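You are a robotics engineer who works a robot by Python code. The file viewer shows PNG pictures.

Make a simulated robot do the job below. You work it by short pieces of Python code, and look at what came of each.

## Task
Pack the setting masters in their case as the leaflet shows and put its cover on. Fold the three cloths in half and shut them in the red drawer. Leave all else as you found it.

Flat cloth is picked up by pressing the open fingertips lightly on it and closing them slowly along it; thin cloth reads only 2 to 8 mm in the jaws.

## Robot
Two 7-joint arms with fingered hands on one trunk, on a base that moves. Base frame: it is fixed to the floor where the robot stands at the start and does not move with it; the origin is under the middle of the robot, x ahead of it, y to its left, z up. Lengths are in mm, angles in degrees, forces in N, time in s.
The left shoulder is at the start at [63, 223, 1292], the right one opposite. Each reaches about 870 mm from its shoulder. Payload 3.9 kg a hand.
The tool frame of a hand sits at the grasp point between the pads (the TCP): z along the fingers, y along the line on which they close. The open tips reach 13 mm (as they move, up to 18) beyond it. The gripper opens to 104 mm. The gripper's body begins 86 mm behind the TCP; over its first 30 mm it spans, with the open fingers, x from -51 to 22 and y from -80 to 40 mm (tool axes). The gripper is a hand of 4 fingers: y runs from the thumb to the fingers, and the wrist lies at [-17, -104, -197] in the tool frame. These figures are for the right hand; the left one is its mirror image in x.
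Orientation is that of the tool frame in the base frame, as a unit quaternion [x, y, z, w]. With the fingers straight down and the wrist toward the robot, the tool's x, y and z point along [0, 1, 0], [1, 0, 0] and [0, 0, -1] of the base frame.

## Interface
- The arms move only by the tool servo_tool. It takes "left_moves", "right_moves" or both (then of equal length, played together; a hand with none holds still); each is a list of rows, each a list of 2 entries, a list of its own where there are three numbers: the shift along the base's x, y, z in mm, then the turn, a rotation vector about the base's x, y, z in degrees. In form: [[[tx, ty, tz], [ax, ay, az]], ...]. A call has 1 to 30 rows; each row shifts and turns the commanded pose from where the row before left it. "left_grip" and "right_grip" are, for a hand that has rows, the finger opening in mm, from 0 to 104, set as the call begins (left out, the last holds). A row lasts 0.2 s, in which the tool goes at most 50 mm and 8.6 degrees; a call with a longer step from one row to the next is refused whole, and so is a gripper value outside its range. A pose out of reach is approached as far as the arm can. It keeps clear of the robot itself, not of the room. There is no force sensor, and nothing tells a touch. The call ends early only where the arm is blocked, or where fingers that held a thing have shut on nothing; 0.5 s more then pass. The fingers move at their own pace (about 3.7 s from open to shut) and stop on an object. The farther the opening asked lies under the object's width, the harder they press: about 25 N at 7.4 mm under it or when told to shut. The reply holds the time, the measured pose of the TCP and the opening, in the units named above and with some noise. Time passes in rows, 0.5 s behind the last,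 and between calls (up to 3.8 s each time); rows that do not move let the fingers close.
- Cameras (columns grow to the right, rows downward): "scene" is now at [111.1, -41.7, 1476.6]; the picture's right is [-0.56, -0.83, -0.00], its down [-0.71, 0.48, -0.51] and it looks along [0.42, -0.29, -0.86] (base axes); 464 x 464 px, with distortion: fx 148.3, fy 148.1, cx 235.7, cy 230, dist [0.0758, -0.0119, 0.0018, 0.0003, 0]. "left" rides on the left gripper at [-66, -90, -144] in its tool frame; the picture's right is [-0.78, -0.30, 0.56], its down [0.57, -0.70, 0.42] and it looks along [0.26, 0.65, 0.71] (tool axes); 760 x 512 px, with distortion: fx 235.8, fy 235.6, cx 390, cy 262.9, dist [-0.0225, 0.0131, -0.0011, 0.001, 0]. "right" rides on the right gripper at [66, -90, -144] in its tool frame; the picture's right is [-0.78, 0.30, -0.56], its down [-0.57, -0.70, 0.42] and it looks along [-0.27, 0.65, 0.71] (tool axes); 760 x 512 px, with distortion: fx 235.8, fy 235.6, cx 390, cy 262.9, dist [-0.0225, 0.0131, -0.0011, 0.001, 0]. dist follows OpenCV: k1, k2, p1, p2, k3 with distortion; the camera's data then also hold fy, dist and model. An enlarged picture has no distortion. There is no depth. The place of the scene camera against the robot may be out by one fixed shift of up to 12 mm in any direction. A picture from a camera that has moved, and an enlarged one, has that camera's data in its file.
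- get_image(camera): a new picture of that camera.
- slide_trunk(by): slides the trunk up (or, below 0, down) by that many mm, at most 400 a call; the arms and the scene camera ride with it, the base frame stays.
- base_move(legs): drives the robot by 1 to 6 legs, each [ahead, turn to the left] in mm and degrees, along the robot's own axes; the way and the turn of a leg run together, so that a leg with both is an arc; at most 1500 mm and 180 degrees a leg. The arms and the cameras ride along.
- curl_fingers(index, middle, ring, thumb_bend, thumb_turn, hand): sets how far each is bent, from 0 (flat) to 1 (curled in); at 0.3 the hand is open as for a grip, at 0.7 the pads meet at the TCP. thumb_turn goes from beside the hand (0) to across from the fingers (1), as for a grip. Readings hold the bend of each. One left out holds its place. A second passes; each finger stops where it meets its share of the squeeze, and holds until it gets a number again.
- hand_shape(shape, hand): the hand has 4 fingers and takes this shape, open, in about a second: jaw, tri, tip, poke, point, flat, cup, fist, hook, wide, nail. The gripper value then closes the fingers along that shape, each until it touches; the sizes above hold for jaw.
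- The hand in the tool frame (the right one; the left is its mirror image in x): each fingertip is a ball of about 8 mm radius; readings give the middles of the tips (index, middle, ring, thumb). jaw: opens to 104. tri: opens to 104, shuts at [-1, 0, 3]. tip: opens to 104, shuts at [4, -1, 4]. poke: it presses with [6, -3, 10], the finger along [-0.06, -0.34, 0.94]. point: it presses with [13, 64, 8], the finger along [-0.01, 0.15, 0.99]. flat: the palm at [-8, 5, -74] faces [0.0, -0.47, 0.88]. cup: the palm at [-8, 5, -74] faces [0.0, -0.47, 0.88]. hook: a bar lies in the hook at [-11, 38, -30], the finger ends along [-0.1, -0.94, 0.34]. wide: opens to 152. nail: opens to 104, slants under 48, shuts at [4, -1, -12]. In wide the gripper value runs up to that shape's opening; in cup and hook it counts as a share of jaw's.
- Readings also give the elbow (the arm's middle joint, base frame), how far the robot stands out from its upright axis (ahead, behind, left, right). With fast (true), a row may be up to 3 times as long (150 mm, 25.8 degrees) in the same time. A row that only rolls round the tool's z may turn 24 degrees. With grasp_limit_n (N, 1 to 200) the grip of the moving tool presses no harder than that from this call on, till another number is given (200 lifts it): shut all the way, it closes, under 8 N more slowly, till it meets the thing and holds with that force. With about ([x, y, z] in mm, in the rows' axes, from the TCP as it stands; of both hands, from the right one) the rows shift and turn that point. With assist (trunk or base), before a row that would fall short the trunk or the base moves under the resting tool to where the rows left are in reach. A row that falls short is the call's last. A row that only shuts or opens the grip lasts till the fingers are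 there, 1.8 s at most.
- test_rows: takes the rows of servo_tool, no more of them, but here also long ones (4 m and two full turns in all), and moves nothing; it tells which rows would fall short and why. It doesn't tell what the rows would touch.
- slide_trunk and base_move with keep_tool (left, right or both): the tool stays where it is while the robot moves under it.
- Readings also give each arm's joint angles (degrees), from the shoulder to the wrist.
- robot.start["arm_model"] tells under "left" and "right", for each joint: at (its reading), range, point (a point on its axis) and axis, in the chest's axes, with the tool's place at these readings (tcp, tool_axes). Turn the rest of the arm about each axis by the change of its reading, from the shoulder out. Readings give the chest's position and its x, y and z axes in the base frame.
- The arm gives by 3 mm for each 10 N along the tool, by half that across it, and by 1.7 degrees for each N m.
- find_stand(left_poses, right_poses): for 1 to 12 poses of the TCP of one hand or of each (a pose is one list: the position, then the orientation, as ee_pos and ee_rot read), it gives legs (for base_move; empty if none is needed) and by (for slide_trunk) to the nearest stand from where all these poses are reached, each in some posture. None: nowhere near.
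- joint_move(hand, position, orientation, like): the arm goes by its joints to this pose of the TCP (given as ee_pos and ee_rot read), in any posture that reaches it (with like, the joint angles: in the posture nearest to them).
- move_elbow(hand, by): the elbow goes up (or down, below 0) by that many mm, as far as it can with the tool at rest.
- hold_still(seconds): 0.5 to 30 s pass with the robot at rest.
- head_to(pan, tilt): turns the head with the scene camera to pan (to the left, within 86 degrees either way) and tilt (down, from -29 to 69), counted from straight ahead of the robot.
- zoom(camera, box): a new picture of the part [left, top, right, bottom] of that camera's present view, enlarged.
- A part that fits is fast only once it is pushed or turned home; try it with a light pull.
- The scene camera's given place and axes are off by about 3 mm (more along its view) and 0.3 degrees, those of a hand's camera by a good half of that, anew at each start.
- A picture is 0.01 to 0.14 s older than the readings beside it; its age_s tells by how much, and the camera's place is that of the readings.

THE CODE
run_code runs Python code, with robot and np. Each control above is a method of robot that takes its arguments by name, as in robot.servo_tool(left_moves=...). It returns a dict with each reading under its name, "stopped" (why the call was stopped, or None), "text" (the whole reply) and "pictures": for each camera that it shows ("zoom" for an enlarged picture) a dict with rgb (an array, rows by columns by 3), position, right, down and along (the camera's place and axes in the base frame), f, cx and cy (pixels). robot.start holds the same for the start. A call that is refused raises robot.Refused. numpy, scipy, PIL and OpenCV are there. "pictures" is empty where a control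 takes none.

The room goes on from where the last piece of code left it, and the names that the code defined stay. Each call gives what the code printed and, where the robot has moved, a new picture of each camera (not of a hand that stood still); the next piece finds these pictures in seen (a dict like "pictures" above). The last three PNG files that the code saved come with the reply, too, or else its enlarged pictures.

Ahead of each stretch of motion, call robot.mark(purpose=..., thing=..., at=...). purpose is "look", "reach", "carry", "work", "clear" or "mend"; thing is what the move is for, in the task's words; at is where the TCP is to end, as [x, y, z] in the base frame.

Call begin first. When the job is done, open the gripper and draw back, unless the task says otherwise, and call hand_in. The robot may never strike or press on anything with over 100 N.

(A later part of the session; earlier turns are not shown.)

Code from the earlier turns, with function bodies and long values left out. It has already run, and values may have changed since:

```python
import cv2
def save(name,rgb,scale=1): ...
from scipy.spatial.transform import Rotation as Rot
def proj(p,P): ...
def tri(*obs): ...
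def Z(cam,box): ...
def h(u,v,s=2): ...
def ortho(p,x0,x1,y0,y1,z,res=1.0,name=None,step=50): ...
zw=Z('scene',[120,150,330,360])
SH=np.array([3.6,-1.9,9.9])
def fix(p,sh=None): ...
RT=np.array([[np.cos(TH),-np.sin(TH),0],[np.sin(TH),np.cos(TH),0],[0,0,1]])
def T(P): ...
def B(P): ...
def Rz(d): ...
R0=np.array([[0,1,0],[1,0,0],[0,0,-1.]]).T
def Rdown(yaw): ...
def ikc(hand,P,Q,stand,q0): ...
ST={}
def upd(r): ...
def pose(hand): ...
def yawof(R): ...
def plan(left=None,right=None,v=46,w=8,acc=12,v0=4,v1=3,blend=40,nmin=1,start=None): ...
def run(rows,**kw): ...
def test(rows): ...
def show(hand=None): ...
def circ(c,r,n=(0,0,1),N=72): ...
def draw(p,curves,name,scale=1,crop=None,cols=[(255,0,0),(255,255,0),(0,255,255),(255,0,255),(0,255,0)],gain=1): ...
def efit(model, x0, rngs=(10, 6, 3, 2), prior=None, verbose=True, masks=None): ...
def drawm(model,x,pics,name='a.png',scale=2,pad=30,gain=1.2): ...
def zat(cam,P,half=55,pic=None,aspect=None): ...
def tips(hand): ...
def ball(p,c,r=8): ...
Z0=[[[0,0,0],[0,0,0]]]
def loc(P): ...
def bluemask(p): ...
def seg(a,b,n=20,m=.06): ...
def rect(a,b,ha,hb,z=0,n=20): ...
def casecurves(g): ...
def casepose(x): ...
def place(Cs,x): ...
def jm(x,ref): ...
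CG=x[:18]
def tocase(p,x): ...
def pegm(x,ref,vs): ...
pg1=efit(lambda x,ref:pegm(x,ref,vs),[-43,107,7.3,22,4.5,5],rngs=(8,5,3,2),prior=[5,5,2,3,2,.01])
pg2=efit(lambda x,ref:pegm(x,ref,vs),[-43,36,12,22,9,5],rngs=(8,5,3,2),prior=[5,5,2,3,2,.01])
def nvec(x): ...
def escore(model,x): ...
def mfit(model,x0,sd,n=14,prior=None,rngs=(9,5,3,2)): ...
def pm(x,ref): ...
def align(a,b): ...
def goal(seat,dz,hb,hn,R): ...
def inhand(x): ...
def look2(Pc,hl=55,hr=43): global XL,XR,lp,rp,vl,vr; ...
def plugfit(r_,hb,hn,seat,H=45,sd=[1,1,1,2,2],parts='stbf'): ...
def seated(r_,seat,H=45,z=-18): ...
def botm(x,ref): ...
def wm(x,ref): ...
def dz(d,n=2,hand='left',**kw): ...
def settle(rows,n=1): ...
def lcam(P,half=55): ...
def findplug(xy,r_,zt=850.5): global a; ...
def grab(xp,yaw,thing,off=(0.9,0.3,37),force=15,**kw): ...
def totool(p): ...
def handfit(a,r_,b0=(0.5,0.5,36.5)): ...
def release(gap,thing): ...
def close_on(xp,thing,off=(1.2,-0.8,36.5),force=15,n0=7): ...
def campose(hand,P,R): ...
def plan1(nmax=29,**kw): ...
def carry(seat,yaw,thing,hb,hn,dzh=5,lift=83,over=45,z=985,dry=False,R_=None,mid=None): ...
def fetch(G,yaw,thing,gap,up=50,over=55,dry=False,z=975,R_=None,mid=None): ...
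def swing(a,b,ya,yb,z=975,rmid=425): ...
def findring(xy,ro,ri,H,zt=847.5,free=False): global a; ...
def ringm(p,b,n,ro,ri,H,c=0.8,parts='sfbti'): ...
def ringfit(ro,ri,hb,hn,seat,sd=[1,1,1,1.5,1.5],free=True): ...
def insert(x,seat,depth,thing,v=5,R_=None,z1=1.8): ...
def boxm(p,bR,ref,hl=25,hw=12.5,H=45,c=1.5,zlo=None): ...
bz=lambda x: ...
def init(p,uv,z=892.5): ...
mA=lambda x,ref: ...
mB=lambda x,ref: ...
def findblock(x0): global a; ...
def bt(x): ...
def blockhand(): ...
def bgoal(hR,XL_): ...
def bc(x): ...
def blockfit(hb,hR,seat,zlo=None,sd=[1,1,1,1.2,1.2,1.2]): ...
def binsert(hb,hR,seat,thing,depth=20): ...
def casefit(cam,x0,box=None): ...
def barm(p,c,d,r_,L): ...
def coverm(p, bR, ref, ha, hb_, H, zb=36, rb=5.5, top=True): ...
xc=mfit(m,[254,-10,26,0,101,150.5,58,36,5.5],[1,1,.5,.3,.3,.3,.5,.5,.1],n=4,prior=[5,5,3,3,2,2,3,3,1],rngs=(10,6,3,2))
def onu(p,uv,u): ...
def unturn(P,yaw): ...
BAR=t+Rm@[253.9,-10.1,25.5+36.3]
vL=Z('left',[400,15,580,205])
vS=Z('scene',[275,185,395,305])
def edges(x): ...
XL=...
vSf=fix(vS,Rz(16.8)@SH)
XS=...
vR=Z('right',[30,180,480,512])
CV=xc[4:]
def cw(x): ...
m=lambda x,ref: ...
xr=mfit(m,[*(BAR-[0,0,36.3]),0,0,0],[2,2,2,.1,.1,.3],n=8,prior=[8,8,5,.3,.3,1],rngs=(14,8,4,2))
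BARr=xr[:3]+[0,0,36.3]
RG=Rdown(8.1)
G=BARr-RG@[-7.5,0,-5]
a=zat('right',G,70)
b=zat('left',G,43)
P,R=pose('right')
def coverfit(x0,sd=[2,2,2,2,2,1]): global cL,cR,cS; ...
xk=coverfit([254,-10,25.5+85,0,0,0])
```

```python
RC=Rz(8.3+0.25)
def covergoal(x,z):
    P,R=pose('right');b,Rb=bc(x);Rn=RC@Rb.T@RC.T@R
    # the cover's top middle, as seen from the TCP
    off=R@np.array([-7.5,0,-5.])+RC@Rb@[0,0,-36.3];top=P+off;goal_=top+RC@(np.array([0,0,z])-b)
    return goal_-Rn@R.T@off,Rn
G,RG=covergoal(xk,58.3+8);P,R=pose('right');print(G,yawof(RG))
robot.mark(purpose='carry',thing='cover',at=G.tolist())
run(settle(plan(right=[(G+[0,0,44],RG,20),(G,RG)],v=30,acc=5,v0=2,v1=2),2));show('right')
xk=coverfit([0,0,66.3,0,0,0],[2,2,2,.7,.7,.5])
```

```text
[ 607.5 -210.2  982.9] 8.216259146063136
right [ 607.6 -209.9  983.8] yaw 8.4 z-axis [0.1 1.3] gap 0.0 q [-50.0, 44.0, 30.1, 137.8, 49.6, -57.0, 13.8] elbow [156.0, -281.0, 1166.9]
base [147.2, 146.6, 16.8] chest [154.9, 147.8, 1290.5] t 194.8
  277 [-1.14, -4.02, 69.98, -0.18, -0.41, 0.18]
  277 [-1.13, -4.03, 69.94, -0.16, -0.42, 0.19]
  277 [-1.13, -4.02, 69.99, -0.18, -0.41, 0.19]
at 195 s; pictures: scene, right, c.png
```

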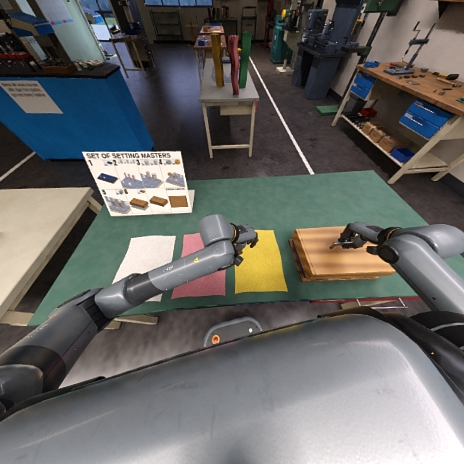

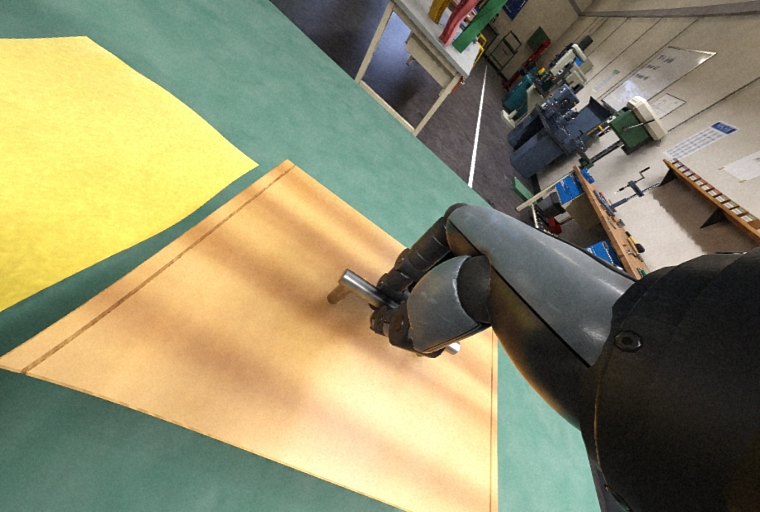

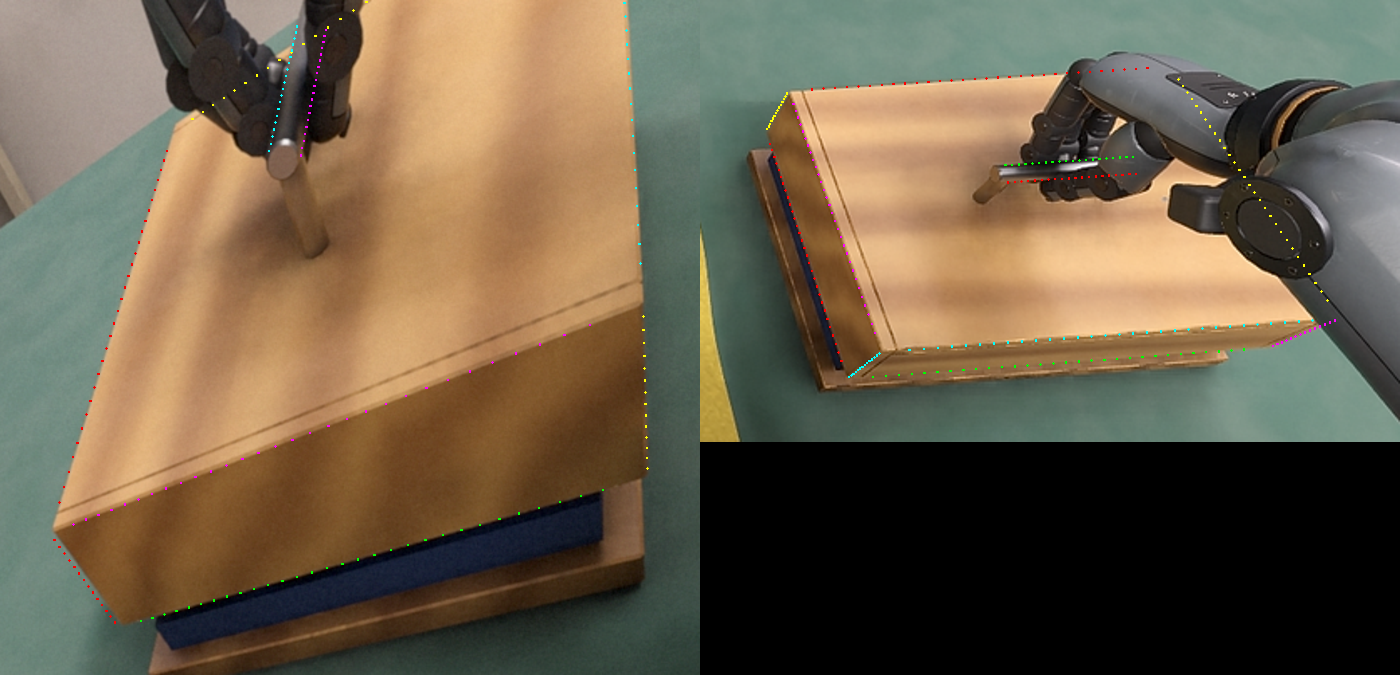

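```python
def basem(p,d,which):
    C=[seg([-101.3,150.6,-17.9],[101.3,150.6,-17.9],30),seg([-89,139,-17.9],[89,139,-17.9],30),seg([-101.3,150.6,-17.9],[-101.3,-150.6 if which=='s' else 120,-17.9],30)]
    if which=='l': C+=[seg([-89,139,-17.9],[-89,139,-5],10),seg([89,139,-17.9],[89,139,-5],10),seg([101.3,150.6,-17.9],[101.3,140,-17.9],8)]
    return [(p,c+d) for c in C]
for p,w_ in((cL,'l'),(cS,'s')): efit(lambda x,ref:basem(p,x,w_),[0,0,0],rngs=(5,3,2),prior=[2,2,1])
drawm(lambda x,ref:basem(cL,x,'l')+basem(cS,x,'s'),np.zeros(3),[cL,cS],'a.png',3)
```

```text
fit n=118/118 med 0.43 px [0.86, -2.18, -1.96]
fit n=90/90 med 0.29 px [0.59, 0.64, 0.05]
at 195 s; pictures: a.png
```

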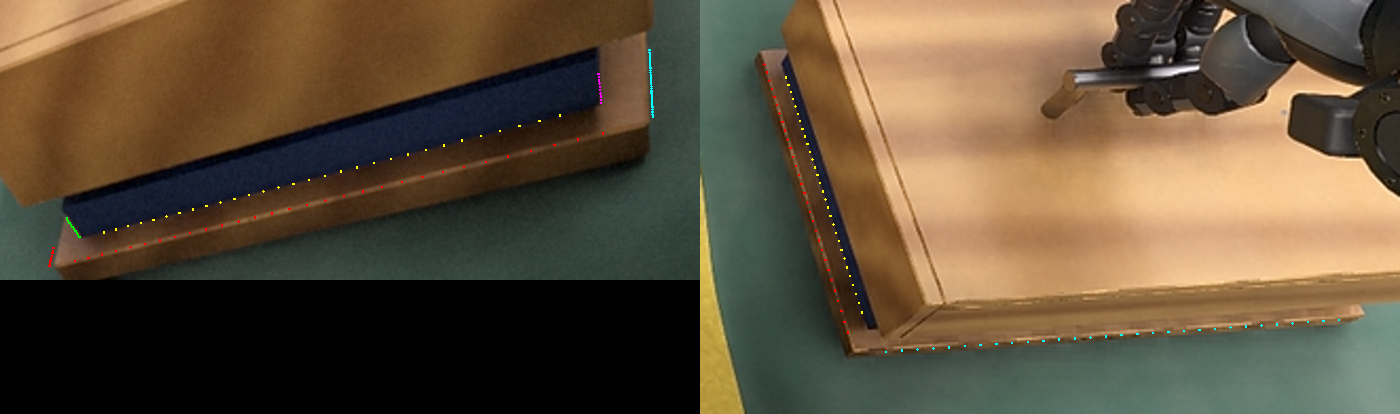

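```python
x_=xk.copy();x_[1]+=0.4
G1,RG=covergoal(x_,58.3+4);G2=G1-[0,0,4+18+2.5]
robot.mark(purpose='carry',thing='cover',at=G2.tolist())
r1=plan(right=[(G1,RG)],v=5,acc=2,v0=1.5,v1=1.5,nmin=2);r2=plan(right=[(G2,RG)],v=6,acc=2,v0=2,v1=2,start={'right':(G1,RG)})
run({'right_moves':r1['right_moves']+r2['right_moves']+Z0});show('right');print(G2)
xk=coverfit([0,0,40.4,0,0,0],[2,2,2,.7,.7,.5])
```

```text
right [ 608.3 -206.5  953.2] yaw 8.3 z-axis [-0.5  1.5] gap 0.0 q [-48.4, 43.1, 24.8, 134.8, 45.8, -54.5, 13.7] elbow [158.9, -276.0, 1157.1]
base [147.3, 146.6, 16.8] chest [154.4, 148.1, 1290.6] t 196.9
[ 608.5 -206.2  951.6]
  274 [-0.87, -0.22, 41.1, -0.25, 0.45, 0.0]
  274 [-0.87, -0.21, 41.12, -0.25, 0.45, 0.0]
  274 [-0.87, -0.22, 41.1, -0.25, 0.45, 0.0]
at 197 s; pictures: scene, right, c.png
```

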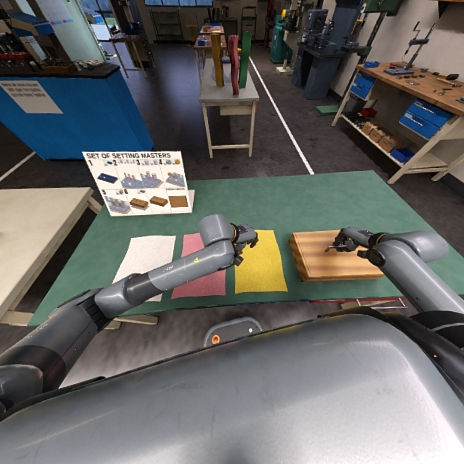

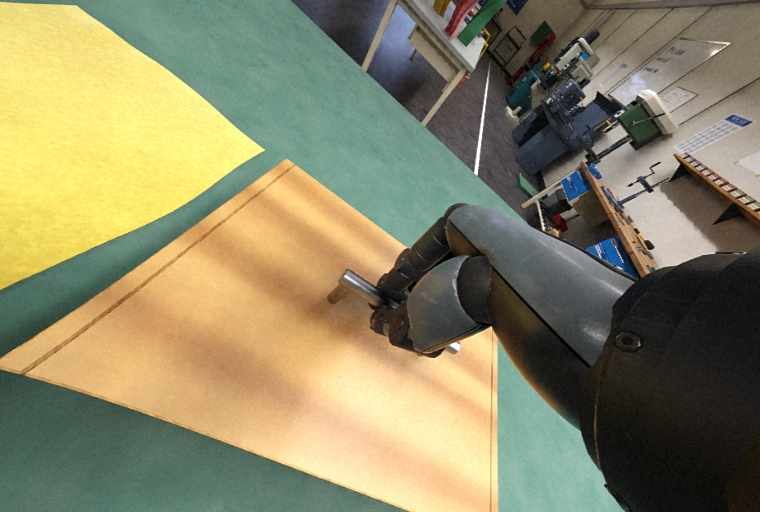

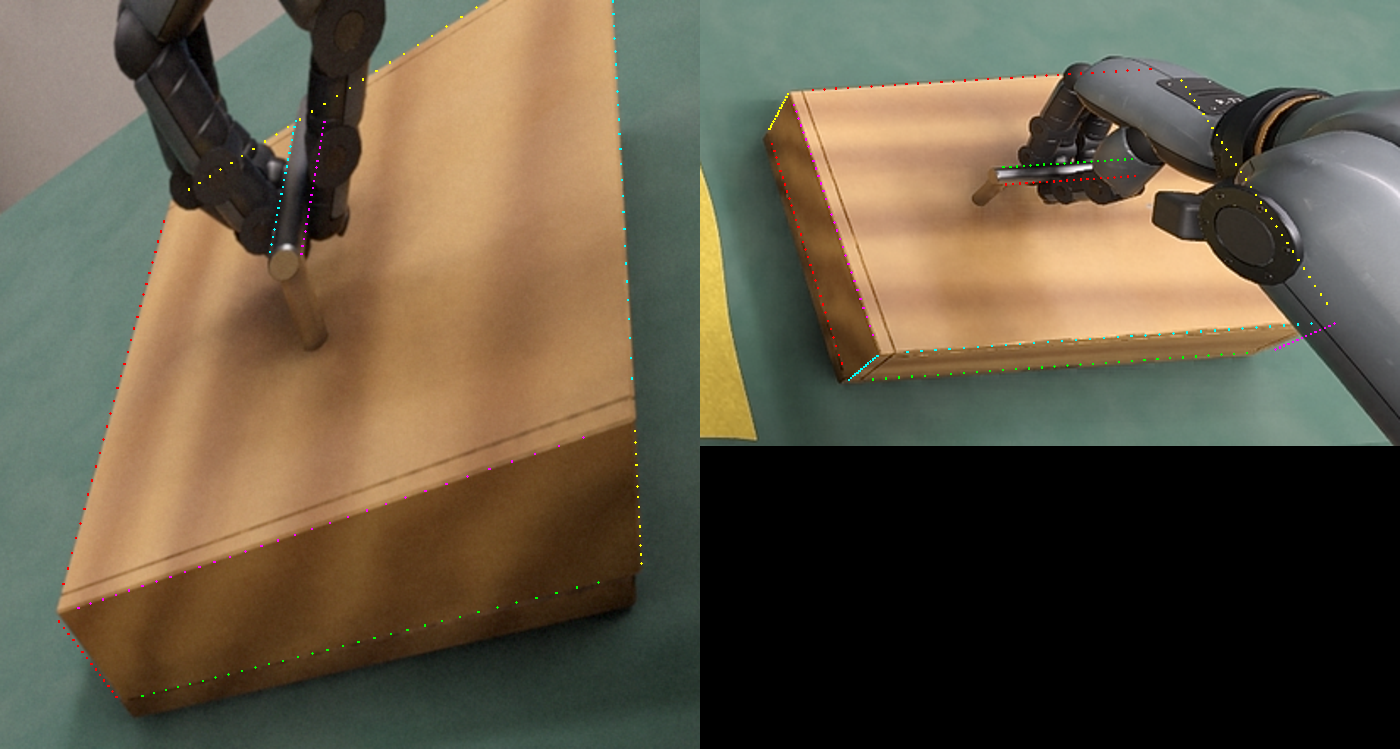

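```python
# cloth outlines from the early, unobstructed scene view
def outline(p,name,z=856):
    im=ortho(p,250,800,-100,800,z,1.0).astype(float);R_,G_,B_=im[...,0],im[...,1],im[...,2]
    mk={'yellow':(R_>170)&(G_>150)&(B_<.7*G_),'pink':(R_>170)&(G_<.82*R_)&(B_>.55*R_),'white':(R_>190)&(G_>.88*R_)&(B_>.82*R_)}[name]
    mk=cv2.morphologyEx(mk.astype('uint8'),cv2.MORPH_OPEN,np.ones((5,5)));n,l,s,c=cv2.connectedComponentsWithStats(mk);k=1+s[1:,4].argmax();i,j=np.nonzero(l==k)
    return T(np.stack([800-i,800-j,np.full(len(i),z)],1))
CLO={}
for nm in('yellow','pink','white'):
    Q=outline(fix(zw),nm);cs_=[Q[(Q[:,:2]@d).argmax()][:2] for d in([-1,1],[-1,-1],[1,-1],[1,1])];c=Q.mean(0);mid=Q[abs(Q[:,1]-c[1])<10,0];CLO[nm]=(c,cs_)
    print(nm,c,'corners',np.array(cs_).round().tolist(),'mid u',mid.min(),mid.max(),'area',len(Q))
def RT_(yaw,tilt=0): return Rz(8.3+yaw)@Rot.from_euler('y',-tilt,degrees=True).as_matrix()@R0
def virt(wps,hd,cz):
    bc_=np.array([*ST['chest position'][:2],0]);dh=ST['robot x, y, heading'][2]-(hd+8.3)
    return [(bc_+Rz(dh)@(B(w[0])-bc_)+[0,0,ST['chest position'][2]-cz],Rz(dh)@w[1] if w[1] is not None else None,*w[2:]) for w in wps]
def vt(wps,hd,cz,hand='right'):
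    r=test(plan(**{hand:virt(wps,hd,cz)}))
print(RT_(0,45))
up=[([378,-429,940],RT_(-23))]
vt(up+[([300,-450,820],RT_(0,45)),([382,-450,746],RT_(0,45),0),([85,-450,746],RT_(0,45))],-15,1215)
```

```text
yellow [593.1   7.8 856. ] corners [[443.0, 119.0], [440.0, -90.0], [735.0, -98.0], [741.0, 110.0]] mid u 442.0946352902049 747.3040640510144 area 63002
pink [592.2 257.1 856. ] corners [[443.0, 366.0], [440.0, 159.0], [735.0, 156.0], [739.0, 359.0]] mid u 441.8389761289604 745.625810497698 area 62302
white [591.5 506.7 856. ] corners [[441.0, 617.0], [437.0, 407.0], [736.0, 402.0], [739.0, 612.0]] mid u 440.9034711985868 745.8241875573942 area 62449
[[-0.1  0.7  0.7]
 [ 1.   0.1  0.1]
 [ 0.   0.7 -0.7]]
20 rows: every row is in reach
right fingertips at the last pose, as now bent (base frame): [[384.0, -378.0, 819.0], [391.0, -394.0, 820.0], [402.0, -410.0, 825.0], [378.0, -389.0, 812.0]]
at 197 s; pictures: scene
```

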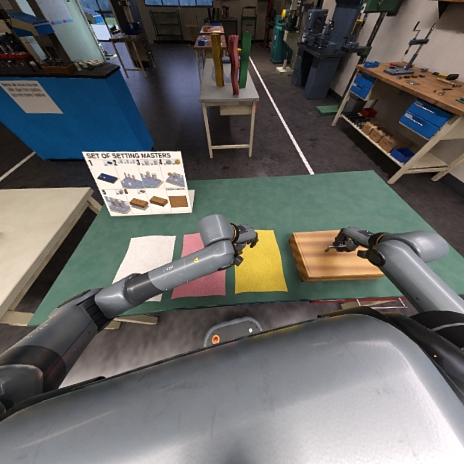

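```python
def lay(v0): return [([285,v0,845],RT_(-90)),([285,v0-150,700],RT_(-90))]
for nm,v,hd,v0 in(('yellow',8,-15,-545),('pink',257,10,-405),('white',507,33,-268),('white',507,25,-268)):
    print(nm,hd)
    vt([([594,v,960],RT_(0)),([594,v,868],RT_(0),0),([594,v,1060],RT_(0),0)],hd,1215)
vt([([594,8,868],RT_(0),0),([594,8,1090],RT_(0)),([600,-200,1130],RT_(-30)),([480,-480,1130],RT_(-65)),([285,-545,1050],RT_(-90))]+lay(-545),-15,1215)
vt([([594,257,1090],RT_(0)),([720,-100,1130],RT_(-20)),([560,-450,1130],RT_(-65)),([285,-500,1050],RT_(-90))]+lay(-405),10,1215)
```

```text
yellow -15
20 rows: right hand would fall short: row 5, 6, 7, 8, 9, 10, 11, 14, 16, 17, 18, 19, 20 (row 5: joint 1, 4 at its end (1 is at the shoulder); short by 10.0 mm and 0.0 degrees; the last pose is in reach with the trunk moved by -50.0 mm; with assist the robot looks for a place from which the rows are in reach)
right fingertips at the last pose, as now bent (base frame): [[573.0, 279.0, 1128.0], [582.0, 263.0, 1130.0], [595.0, 249.0, 1133.0], [566.0, 266.0, 1131.0]]
pink 10
21 rows: right hand would fall short: row 5, 6, 7, 8, 9, 10, 11, 12, 13, 15, 17, 18, 19, 20, 21 (row 5: joint 1, 4 at its end (1 is at the shoulder); short by 29.0 mm and 0.0 degrees; another posture of the arm reaches the last pose; with assist the robot looks for a place from which the rows are in reach)
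right fingertips at the last pose, as now bent (base frame): [[560.0, 337.0, 1128.0], [561.0, 319.0, 1130.0], [567.0, 301.0, 1133.0], [548.0, 329.0, 1131.0]]
white 33
23 rows: right hand would fall short: row 10, 11, 12, 13, 14, 15, 16, 17, 18, 19, 20, 21, 22, 23 (row 10: the arm would meet the other arm; short by 45.0 mm and 2.0 degrees; another posture of the arm reaches the last pose; with assist the robot looks for a place from which the rows are in reach)
right fingertips at the last pose, as now bent (base frame): [[671.0, 403.0, 1128.0], [665.0, 386.0, 1130.0], [664.0, 367.0, 1133.0], [657.0, 400.0, 1131.0]]
white 25
24 rows: right hand would fall short: row 9, 10, 11, 12, 13, 14, 15, 16, 17, 18, 20, 21, 22, 23, 24 (row 9: the arm would meet the other arm; short by 14.0 mm and 0.0 degrees; another posture of the arm reaches the last pose; with assist the robot looks for a place from which the rows are in reach)
right fingertips at the last pose, as now bent (base frame): [[631.0, 473.0, 1128.0], [627.0, 455.0, 1130.0], [628.0, 436.0, 1133.0], [617.0, 468.0, 1131.0]]
43 rows: right hand would fall short: row 5, 6, 7, 8, 9, 10, 11, 12, 13, 14 (row 5: the arm would meet the other arm; short by 23.0 mm and 1.0 degrees; another posture of the arm reaches the last pose; with assist the robot looks for a place from which the rows are in reach)
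right fingertips at the last pose, as now bent (base frame): [[689.0, -490.0, 768.0], [673.0, -499.0, 770.0], [659.0, -512.0, 773.0], [676.0, -483.0, 771.0]]
47 rows: right hand would fall short: row 2, 3, 4, 5, 6, 7, 8, 9, 10, 11, 12, 13, 14, 15, 16, 17, 18, 19, 20, 21, 22 (row 2: joint 1, 4 at its end (1 is at the shoulder); short by 23.0 mm and 0.0 degrees; another posture of the arm reaches the last pose; with assist the robot looks for a place from which the rows are in reach)
right fingertips at the last pose, as now bent (base frame): [[353.0, -517.0, 768.0], [335.0, -518.0, 770.0], [317.0, -525.0, 773.0], [345.0, -505.0, 771.0]]
at 197 s; pictures: scene
```

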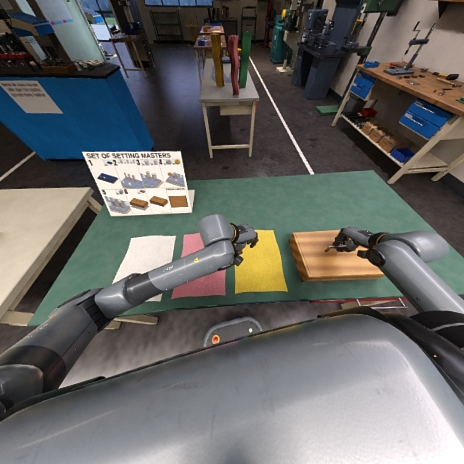

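```python
P,R=pose('right')
Lp=(B([533,563,1020]),RT_(-41.5))
rows=plan(left=[(B([610,300,1005]),None,120),Lp],right=[(P+[0,0,52],R)],v=44);r=test(rows)
q0=ST['right_joint angles']
for nm,v,hd in(('yellow',8,-15),('yellow',8,-22),('pink',257,8),('white',507,33),('white',507,40)):
    q=[10,78,-17,93,63,-48,24]
    for z in(868,1000,1100):
        e,q,el=ikc('right',B([594,v,z]),RT_(0),(154,148,hd+8.3,1215),q);print(nm,hd,z,round(e,1),q,T(el))
```

```text
15 rows: every row is in reach
left fingertips at the last pose, as now bent (base frame): [[461.0, 614.0, 1016.0], [473.0, 630.0, 1016.0], [456.0, 664.0, 1074.0], [424.0, 649.0, 1017.0]]
right fingertips at the last pose, as now bent (base frame): [[612.0, -199.0, 998.0], [614.0, -217.0, 1000.0], [621.0, -235.0, 1002.0], [601.0, -208.0, 1001.0]]
yellow -15 868 0.1 [ 28.7  39.1 -67.1 127.1   6.9 -81.9  67.7] [ 293.7 -292.3 1013.8]
yellow -15 1000 0.0 [  38.6   36.5  -54.4  138.    22.9 -100.7   65.2] [ 344.7 -286.7 1041.5]
yellow -15 1100 0.0 [  53.5   37.3  -44.5  140.1   42.9 -110.3   70. ] [ 397.8 -288.2 1104.7]
yellow -22 868 0.1 [ 32.8  31.6 -69.6 121.9   8.3 -81.   63.8] [ 275.6 -277.5 1006.2]
yellow -22 1000 0.0 [ 42.5  28.6 -57.5 132.3  22.8 -99.5  61.6] [ 326.3 -273.7 1037.1]
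yellow -22 1100 0.0 [  56.7   28.5  -47.9  134.2   40.5 -109.    65.9] [ 377.1 -276.6 1099.5]
pink 8 868 0.1 [  46.2   22.   -79.7  113.5   11.5 -101.1  100.2] [ 507.  -106.4 1031.1]
pink 8 1000 0.0 [  60.9   24.1  -69.9  124.5   30.5 -114.   102.3] [ 553.8  -90.4 1100.6]
pink 8 1100 0.0 [  80.9   30.8  -64.2  127.5   55.7 -114.   109.4] [ 583.2  -88.4 1212.7]
white 33 868 0.0 [  57.1    6.8  -71.8   78.8   21.  -100.9  109.7] [ 549.1  145.9 1062.9]
white 33 1000 0.0 [  68.4   10.9  -64.2   88.9   31.8 -113.5  107.9] [ 578.   159.6 1121.9]
white 33 1100 0.0 [  87.4   18.9  -66.7   92.1   54.5 -114.   113.4] [ 601.6  164.  1227.1]
white 40 868 0.0 [  51.4   14.7  -67.4   86.5   18.2 -104.8  110.5] [ 567.   150.1 1047.8]
white 40 1000 0.0 [  69.6   23.7  -67.3   98.4   40.4 -114.   116.1] [ 615.   166.8 1143.4]
white 40 1100 0.0 [  87.5   30.7  -69.2  100.7   60.6 -114.   119.4] [ 628.3  170.9 1244.2]
at 197 s; pictures: scene
```

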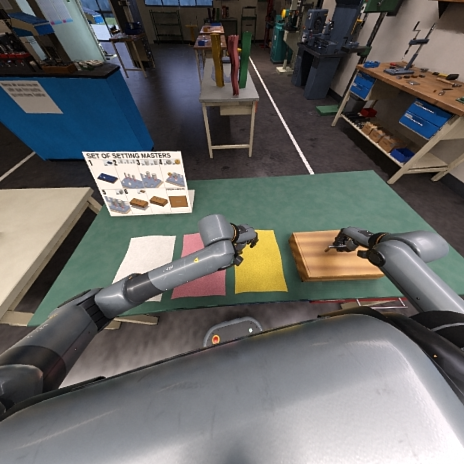

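```python
robot.mark(purpose='clear',thing='cover',at=(P+[0,0,52]).tolist())
upd(robot.servo_tool(right_moves=Z0,right_grip=36))
xk=coverfit([0,0,40.4,0,0,0],[1,1,1,.5,.5,.5])
P,R=pose('right')
run(plan(left=[(B([610,300,1005]),None,120),Lp],right=[(P+[0,0,75],R)],v=44))
robot.mark(purpose='reach',thing='red drawer',at=B([378,-429,953]).tolist())
upd(robot.base_move(legs=[[0,-24]]));upd(robot.slide_trunk(by=-75));show();print(T(pose('right')[0]),T(pose('left')[0]))
```

```text
306 [-0.91, -0.19, 41.06, -0.26, 0.48, 0.01]
  306 [-0.91, -0.19, 41.06, -0.26, 0.48, 0.01]
  306 [-0.92, -0.2, 41.08, -0.27, 0.48, 0.01]
left [619.1 472.3 945.2] yaw -57.4 z-axis [-0.  -0.3] gap 32.9 q [-28.0, 73.8, 22.1, 124.1, 97.5, -61.3, -35.8] elbow [231.9, 644.2, 1154.1]
right [ 424.4 -359.9  951.2] yaw -15.7 z-axis [0.2 1.6] gap 32.7 q [-49.7, 46.0, 36.7, 140.9, 55.3, -62.6, 15.6] elbow [-16.0, -254.0, 1101.0]
base [152.1, 146.9, -7.3] chest [153.6, 148.5, 1216.8] t 206.4
[ 368.  -417.4  951.2] [680.8 378.  945.2]
at 206 s; pictures: scene, right, left, c.png
```

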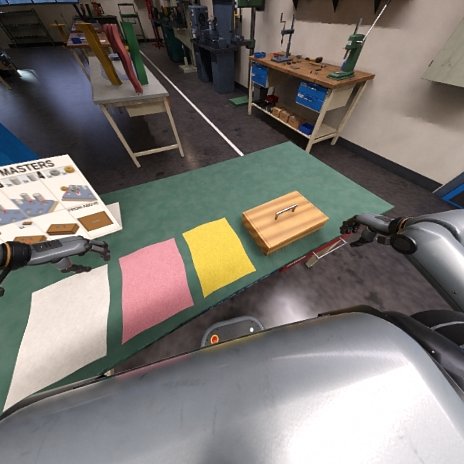

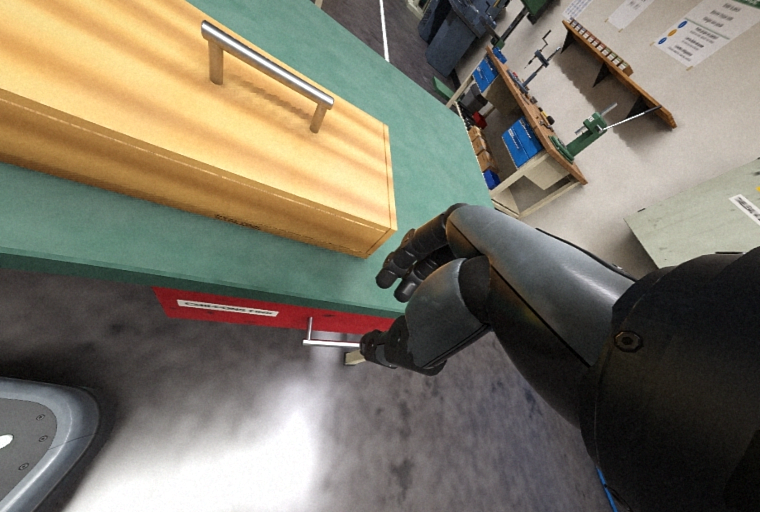

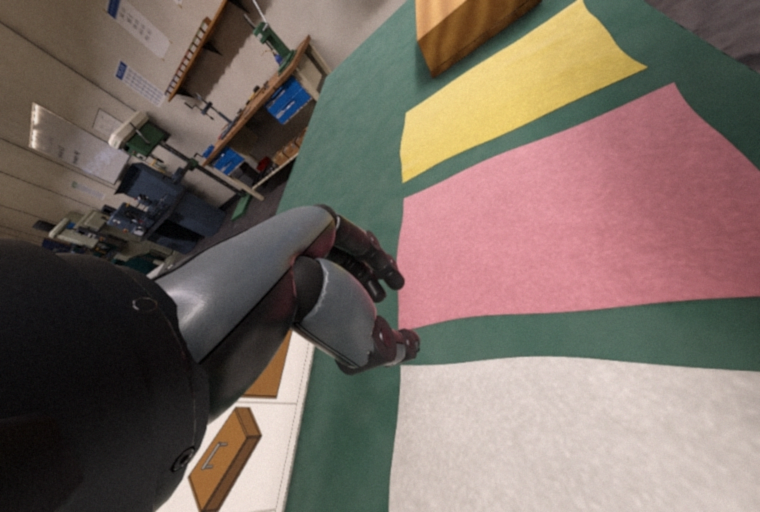

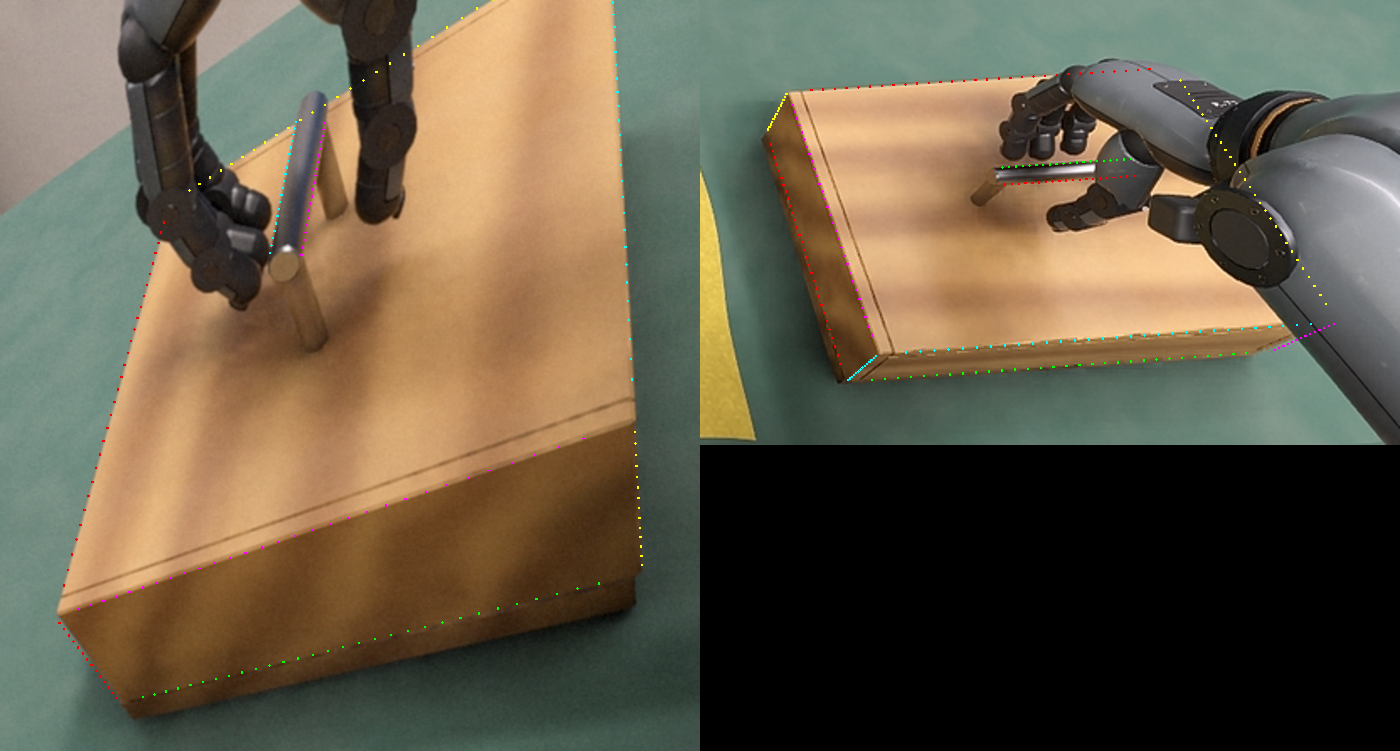

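```python
a=Z('right',[150,130,410,280]);save('a.png',a['rgb'],1.5)
b=Z('right',[270,290,400,376]);save('b.png',b['rgb'])
HB=B([381.9,-414,747.4]);hd_=RT[:,1]
print(proj(b,HB),proj(b,B([419.6,-422,745])))
draw(b,[c for _,c in barm(b,B([381.9,-510,747]),hd_,5,105)]+[seg(B([382,-422,747]),B([419.6,-422,747]))],'b.png',1.5)
def toolpts(P,R):  # rough envelope of fingers, body and camera of the right hand
    return np.array([[0,35,10],[0,52,-25],[0,55,-60],[0,42,-110],[0,-35,10],[0,-80,-110],[66,-90,-144]])@R.T+P
print(T(toolpts(B([386,-470,742]),RT_(0,45))))
```

```text
[229.4 310.3] [275.8 163.5]
[[ 417.8 -470.   759.7]
 [ 405.1 -470.   796.4]
 [ 382.5 -470.   823.3]
 [ 337.9 -470.   849.5]
 [ 368.3 -470.   710.2]
 [ 251.6 -470.   763.2]
 [ 220.5 -404.   780.2]]
at 206 s; pictures: a.png, b.png
```

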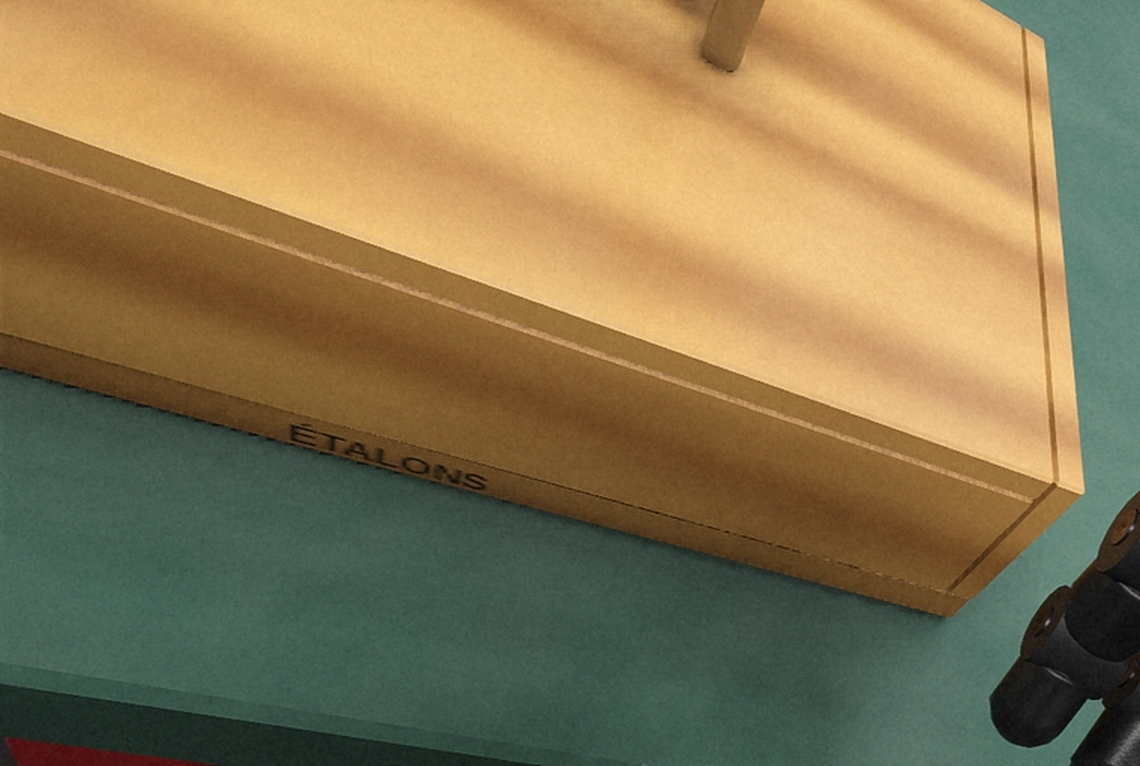

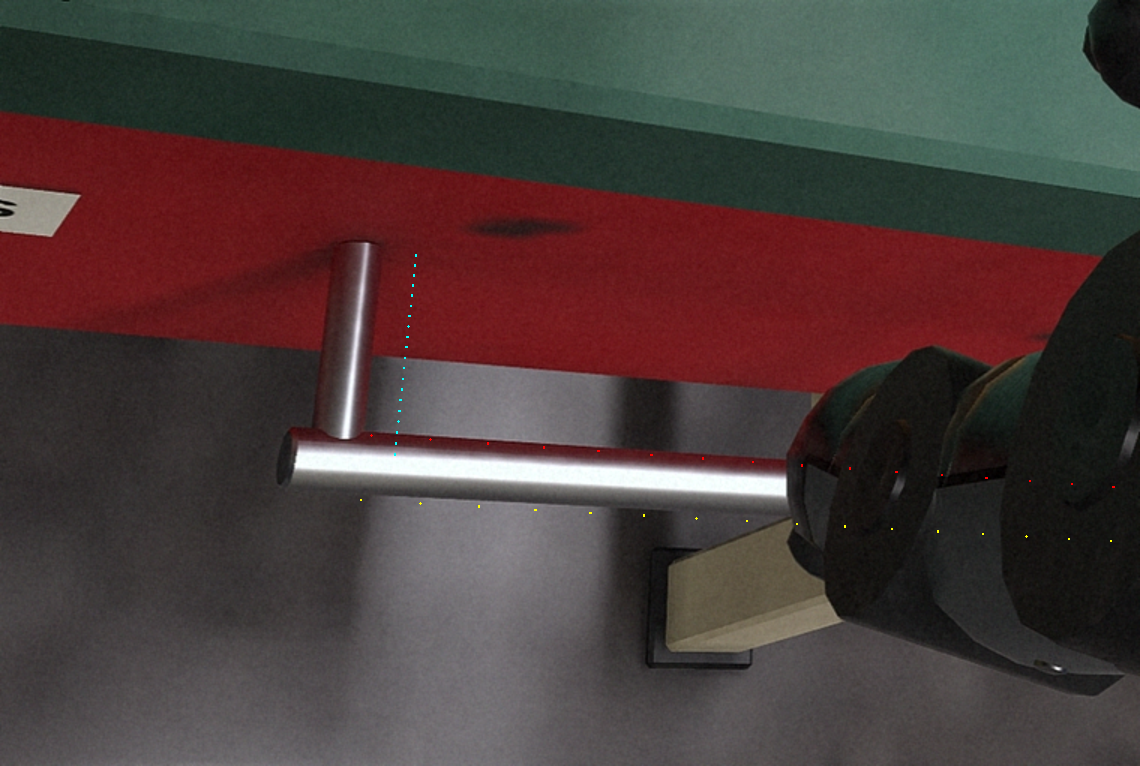

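```python
RD=RT_(0,45);Gp=B([383-28,-468,747+28])
rows=settle(plan(right=[(B([315,-455,860]),RT_(-5,33),60),(Gp,RD)],v=36,acc=8));r=test(rows)
assert 'every row' in r['text']
robot.mark(purpose='reach',thing='red drawer',at=Gp.tolist());run(rows,right_grip=30);show('right');print(ST['right_fingertips'])
b2=Z('right',[290,215,480,345]);draw(b2,[c for _,c in barm(b2,B([381.9,-510,747]),hd_,5,105)]+[seg(B([382,-422,747]),B([419.6,-422,747]))]+[ball(b2,t) for t in tips('right')],'b.png',1.5,gain=1.4)
```

```text
12 rows: every row is in reach
right fingertips at the last pose, as now bent (base frame): [[438.0, -401.0, 790.0], [441.0, -421.0, 789.0], [442.0, -442.0, 793.0], [403.0, -416.0, 754.0]]
right [ 419.7 -412.5  774.4] yaw 8.1 z-axis [40.2  5.9] gap 30.8 q [-26.5, 17.9, 45.1, 86.6, 116.4, -66.9, -95.0] elbow [63.0, -168.0, 970.0]
base [152.1, 146.9, -7.3] chest [153.9, 148.3, 1216.7] t 209.0
[[9.3, 23.6, 4.4], [-11.1, 23.0, 3.5], [-30.7, 23.2, -0.2], [-0.9, -23.7, 2.8]]
at 209 s; pictures: scene, right, b.png
```

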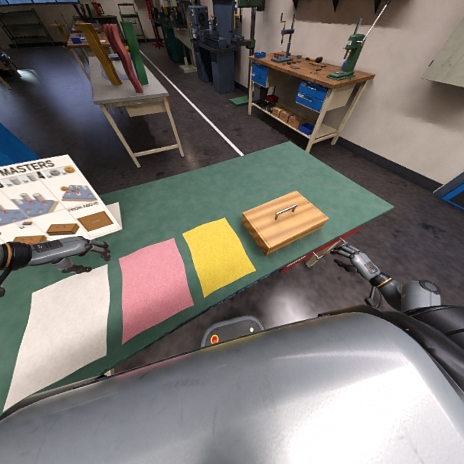

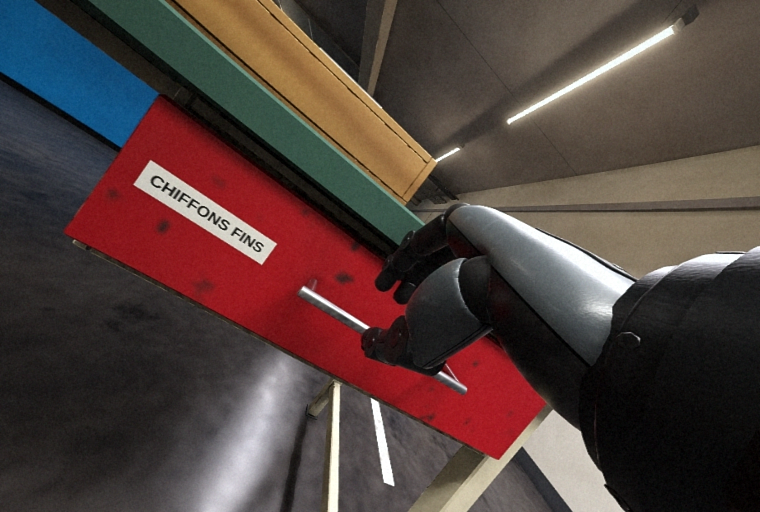

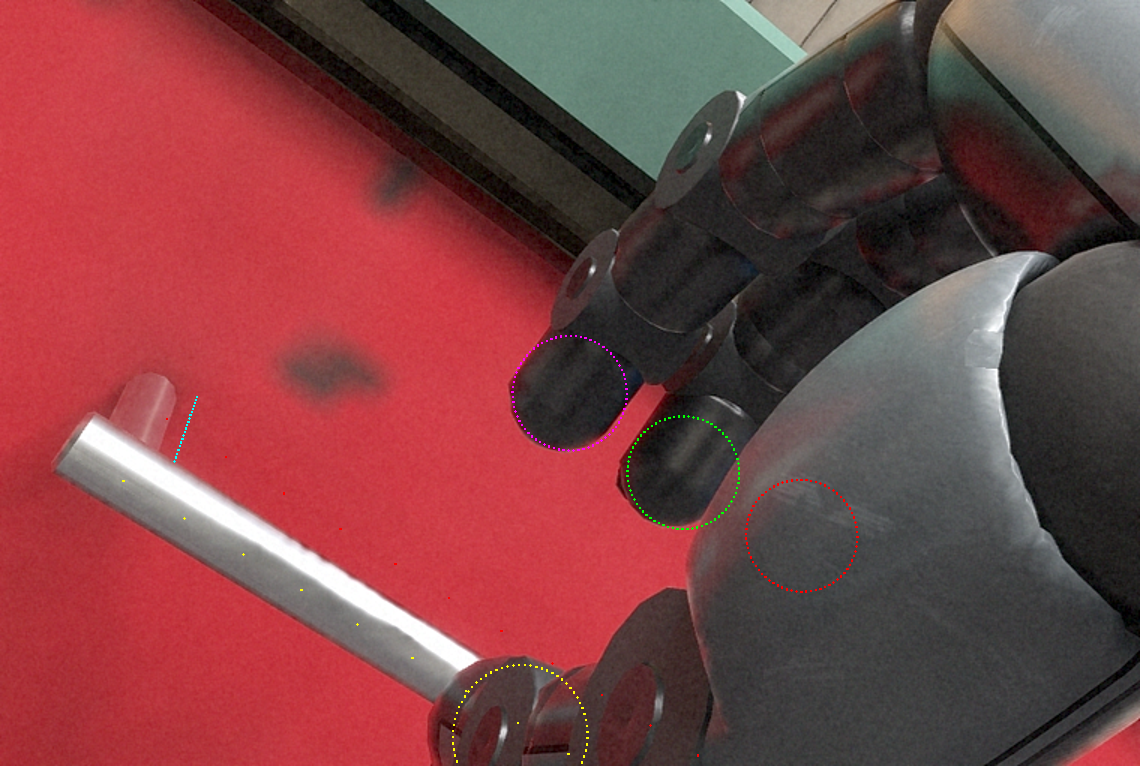

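```python
gr=seen['right']
e1=tri((b,h(285,458,1.5)),(b2,h(74,441,1.5)));print(T(e1[0]),e1[1])
m=lambda x,ref:barm(b,B([x[0],-437,x[1]]),hd_,x[2],22)+barm(b2,B([x[0],-447,x[1]]),hd_,x[2],27)
xh=mfit(m,[T(e1[0])[0],e1[0][2],5],[1,1,.1],n=6,prior=[6,6,1],rngs=(12,6,3,2))
print('front corners',[onu(gr,uv,421) for uv in[(64,232),(161,94),(498,459)]])
G=B([xh[0],-468,xh[1]])+RD@[0,0,4.5];print(T(G))
rows=plan(right=[(G,RD,0),(G-RT@[285,0,0],RD)]);r=test(rows)
```

```text
[ 383.8 -407.6  741.7] [1.7, 1.7]
  59 [383.79, 741.74, 4.74]
  59 [383.79, 741.75, 4.74]
  59 [383.8, 741.74, 4.74]
front corners [array([ 421. , -240.4,  669.5]), array([ 421. , -241. ,  801.2]), array([ 421. , -757.9,  670.9])]
[ 387.  -468.   738.6]
11 rows: every row is in reach
right fingertips at the last pose, as now bent (base frame): [[185.0, -437.0, 752.0], [188.0, -457.0, 752.0], [188.0, -477.0, 755.0], [153.0, -451.0, 719.0]]
at 209 s; pictures: scene
```

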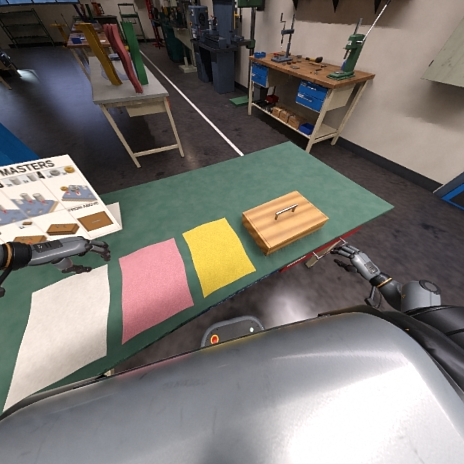

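```python
robot.mark(purpose='reach',thing='red drawer',at=G.tolist())
run(plan(right=[(G,RD)],acc=6),right_grip=25)
upd(robot.servo_tool(right_moves=Z0,right_grip=0,grasp_limit_n=28));show('right');print(ST['right_fingertips'])
P,R=pose('right');E=P-RT@[230,0,0]
robot.mark(purpose='work',thing='red drawer',at=E.tolist())
r=run(settle(plan(right=[(E,R)],v=22,acc=2.5,v0=2,v1=3)));show('right');print(T(pose('right')[0]),ST['right_fingertips'])
```

```text
right [ 451.2 -407.3  736.6] yaw 8.1 z-axis [40.1  5.7] gap 5.7 q [-20.3, 17.9, 43.1, 78.6, 113.9, -66.1, -99.7] elbow [94.9, -175.1, 958.9]
base [152.1, 146.9, -7.3] chest [154.5, 148.1, 1216.6] t 212.2
[[8.6, 11.3, 2.7], [-10.5, 11.0, 3.2], [-31.2, 13.4, -0.3], [-0.2, -4.9, 1.4]]
right [ 225.9 -441.9  736.1] yaw 8.4 z-axis [40.  6.] gap 4.9 q [-31.6, 25.6, 56.7, 57.0, 124.0, -92.4, -111.5] elbow [33.9, -199.1, 1001.0]
base [152.1, 146.9, -7.3] chest [154.7, 147.2, 1216.1] t 216.4
[ 159.7 -469.9  736.1] [[8.6, 11.3, 2.7], [-10.5, 11.0, 3.2], [-31.1, 12.7, -0.5], [-0.9, -4.6, 2.0]]
at 216 s; pictures: scene, right
```

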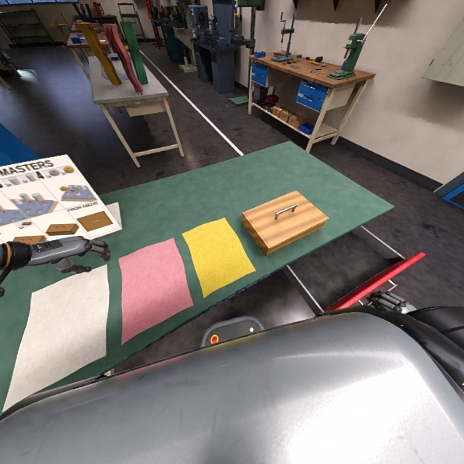

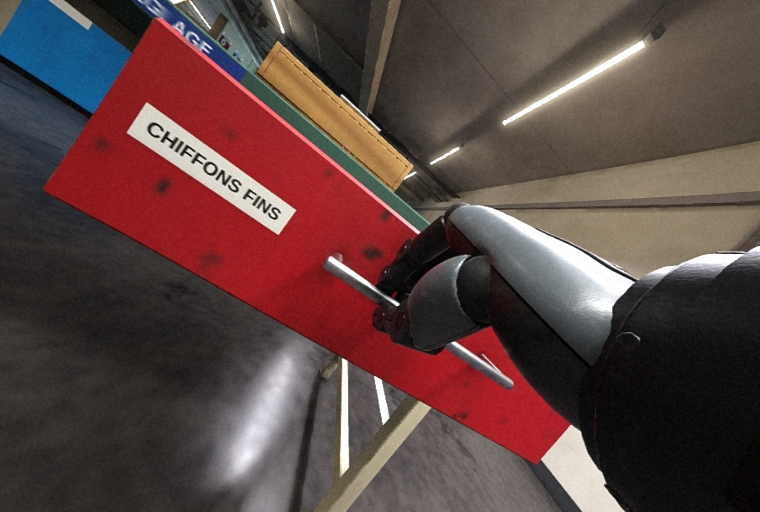

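```python
P,R=pose('right');E=P-RT@[52,0,0]
robot.mark(purpose='work',thing='red drawer',at=E.tolist())
r=run(settle(plan(right=[(E,R)],v=6,acc=2,v0=2,v1=2)));show('right');print(T(pose('right')[0]),ST['right_fingertips'])
zs=Z('scene',[275,215,435,335]);save('a.png',zs['rgb'],2)
```

```text
right [ 174.5 -450.2  736.3] yaw 8.5 z-axis [40.   5.9] gap 3.8 q [-30.8, 31.4, 60.1, 42.8, 123.0, -100.7, -116.7] elbow [36.9, -224.9, 1015.0]
base [152.1, 146.9, -7.3] chest [154.5, 147.1, 1216.1] t 218.7
[ 107.7 -470.7  736.3] [[8.6, 11.3, 2.7], [-10.5, 11.0, 3.2], [-31.1, 12.7, -0.5], [-0.3, -4.4, 2.1]]
at 219 s; pictures: scene, right, a.png
```

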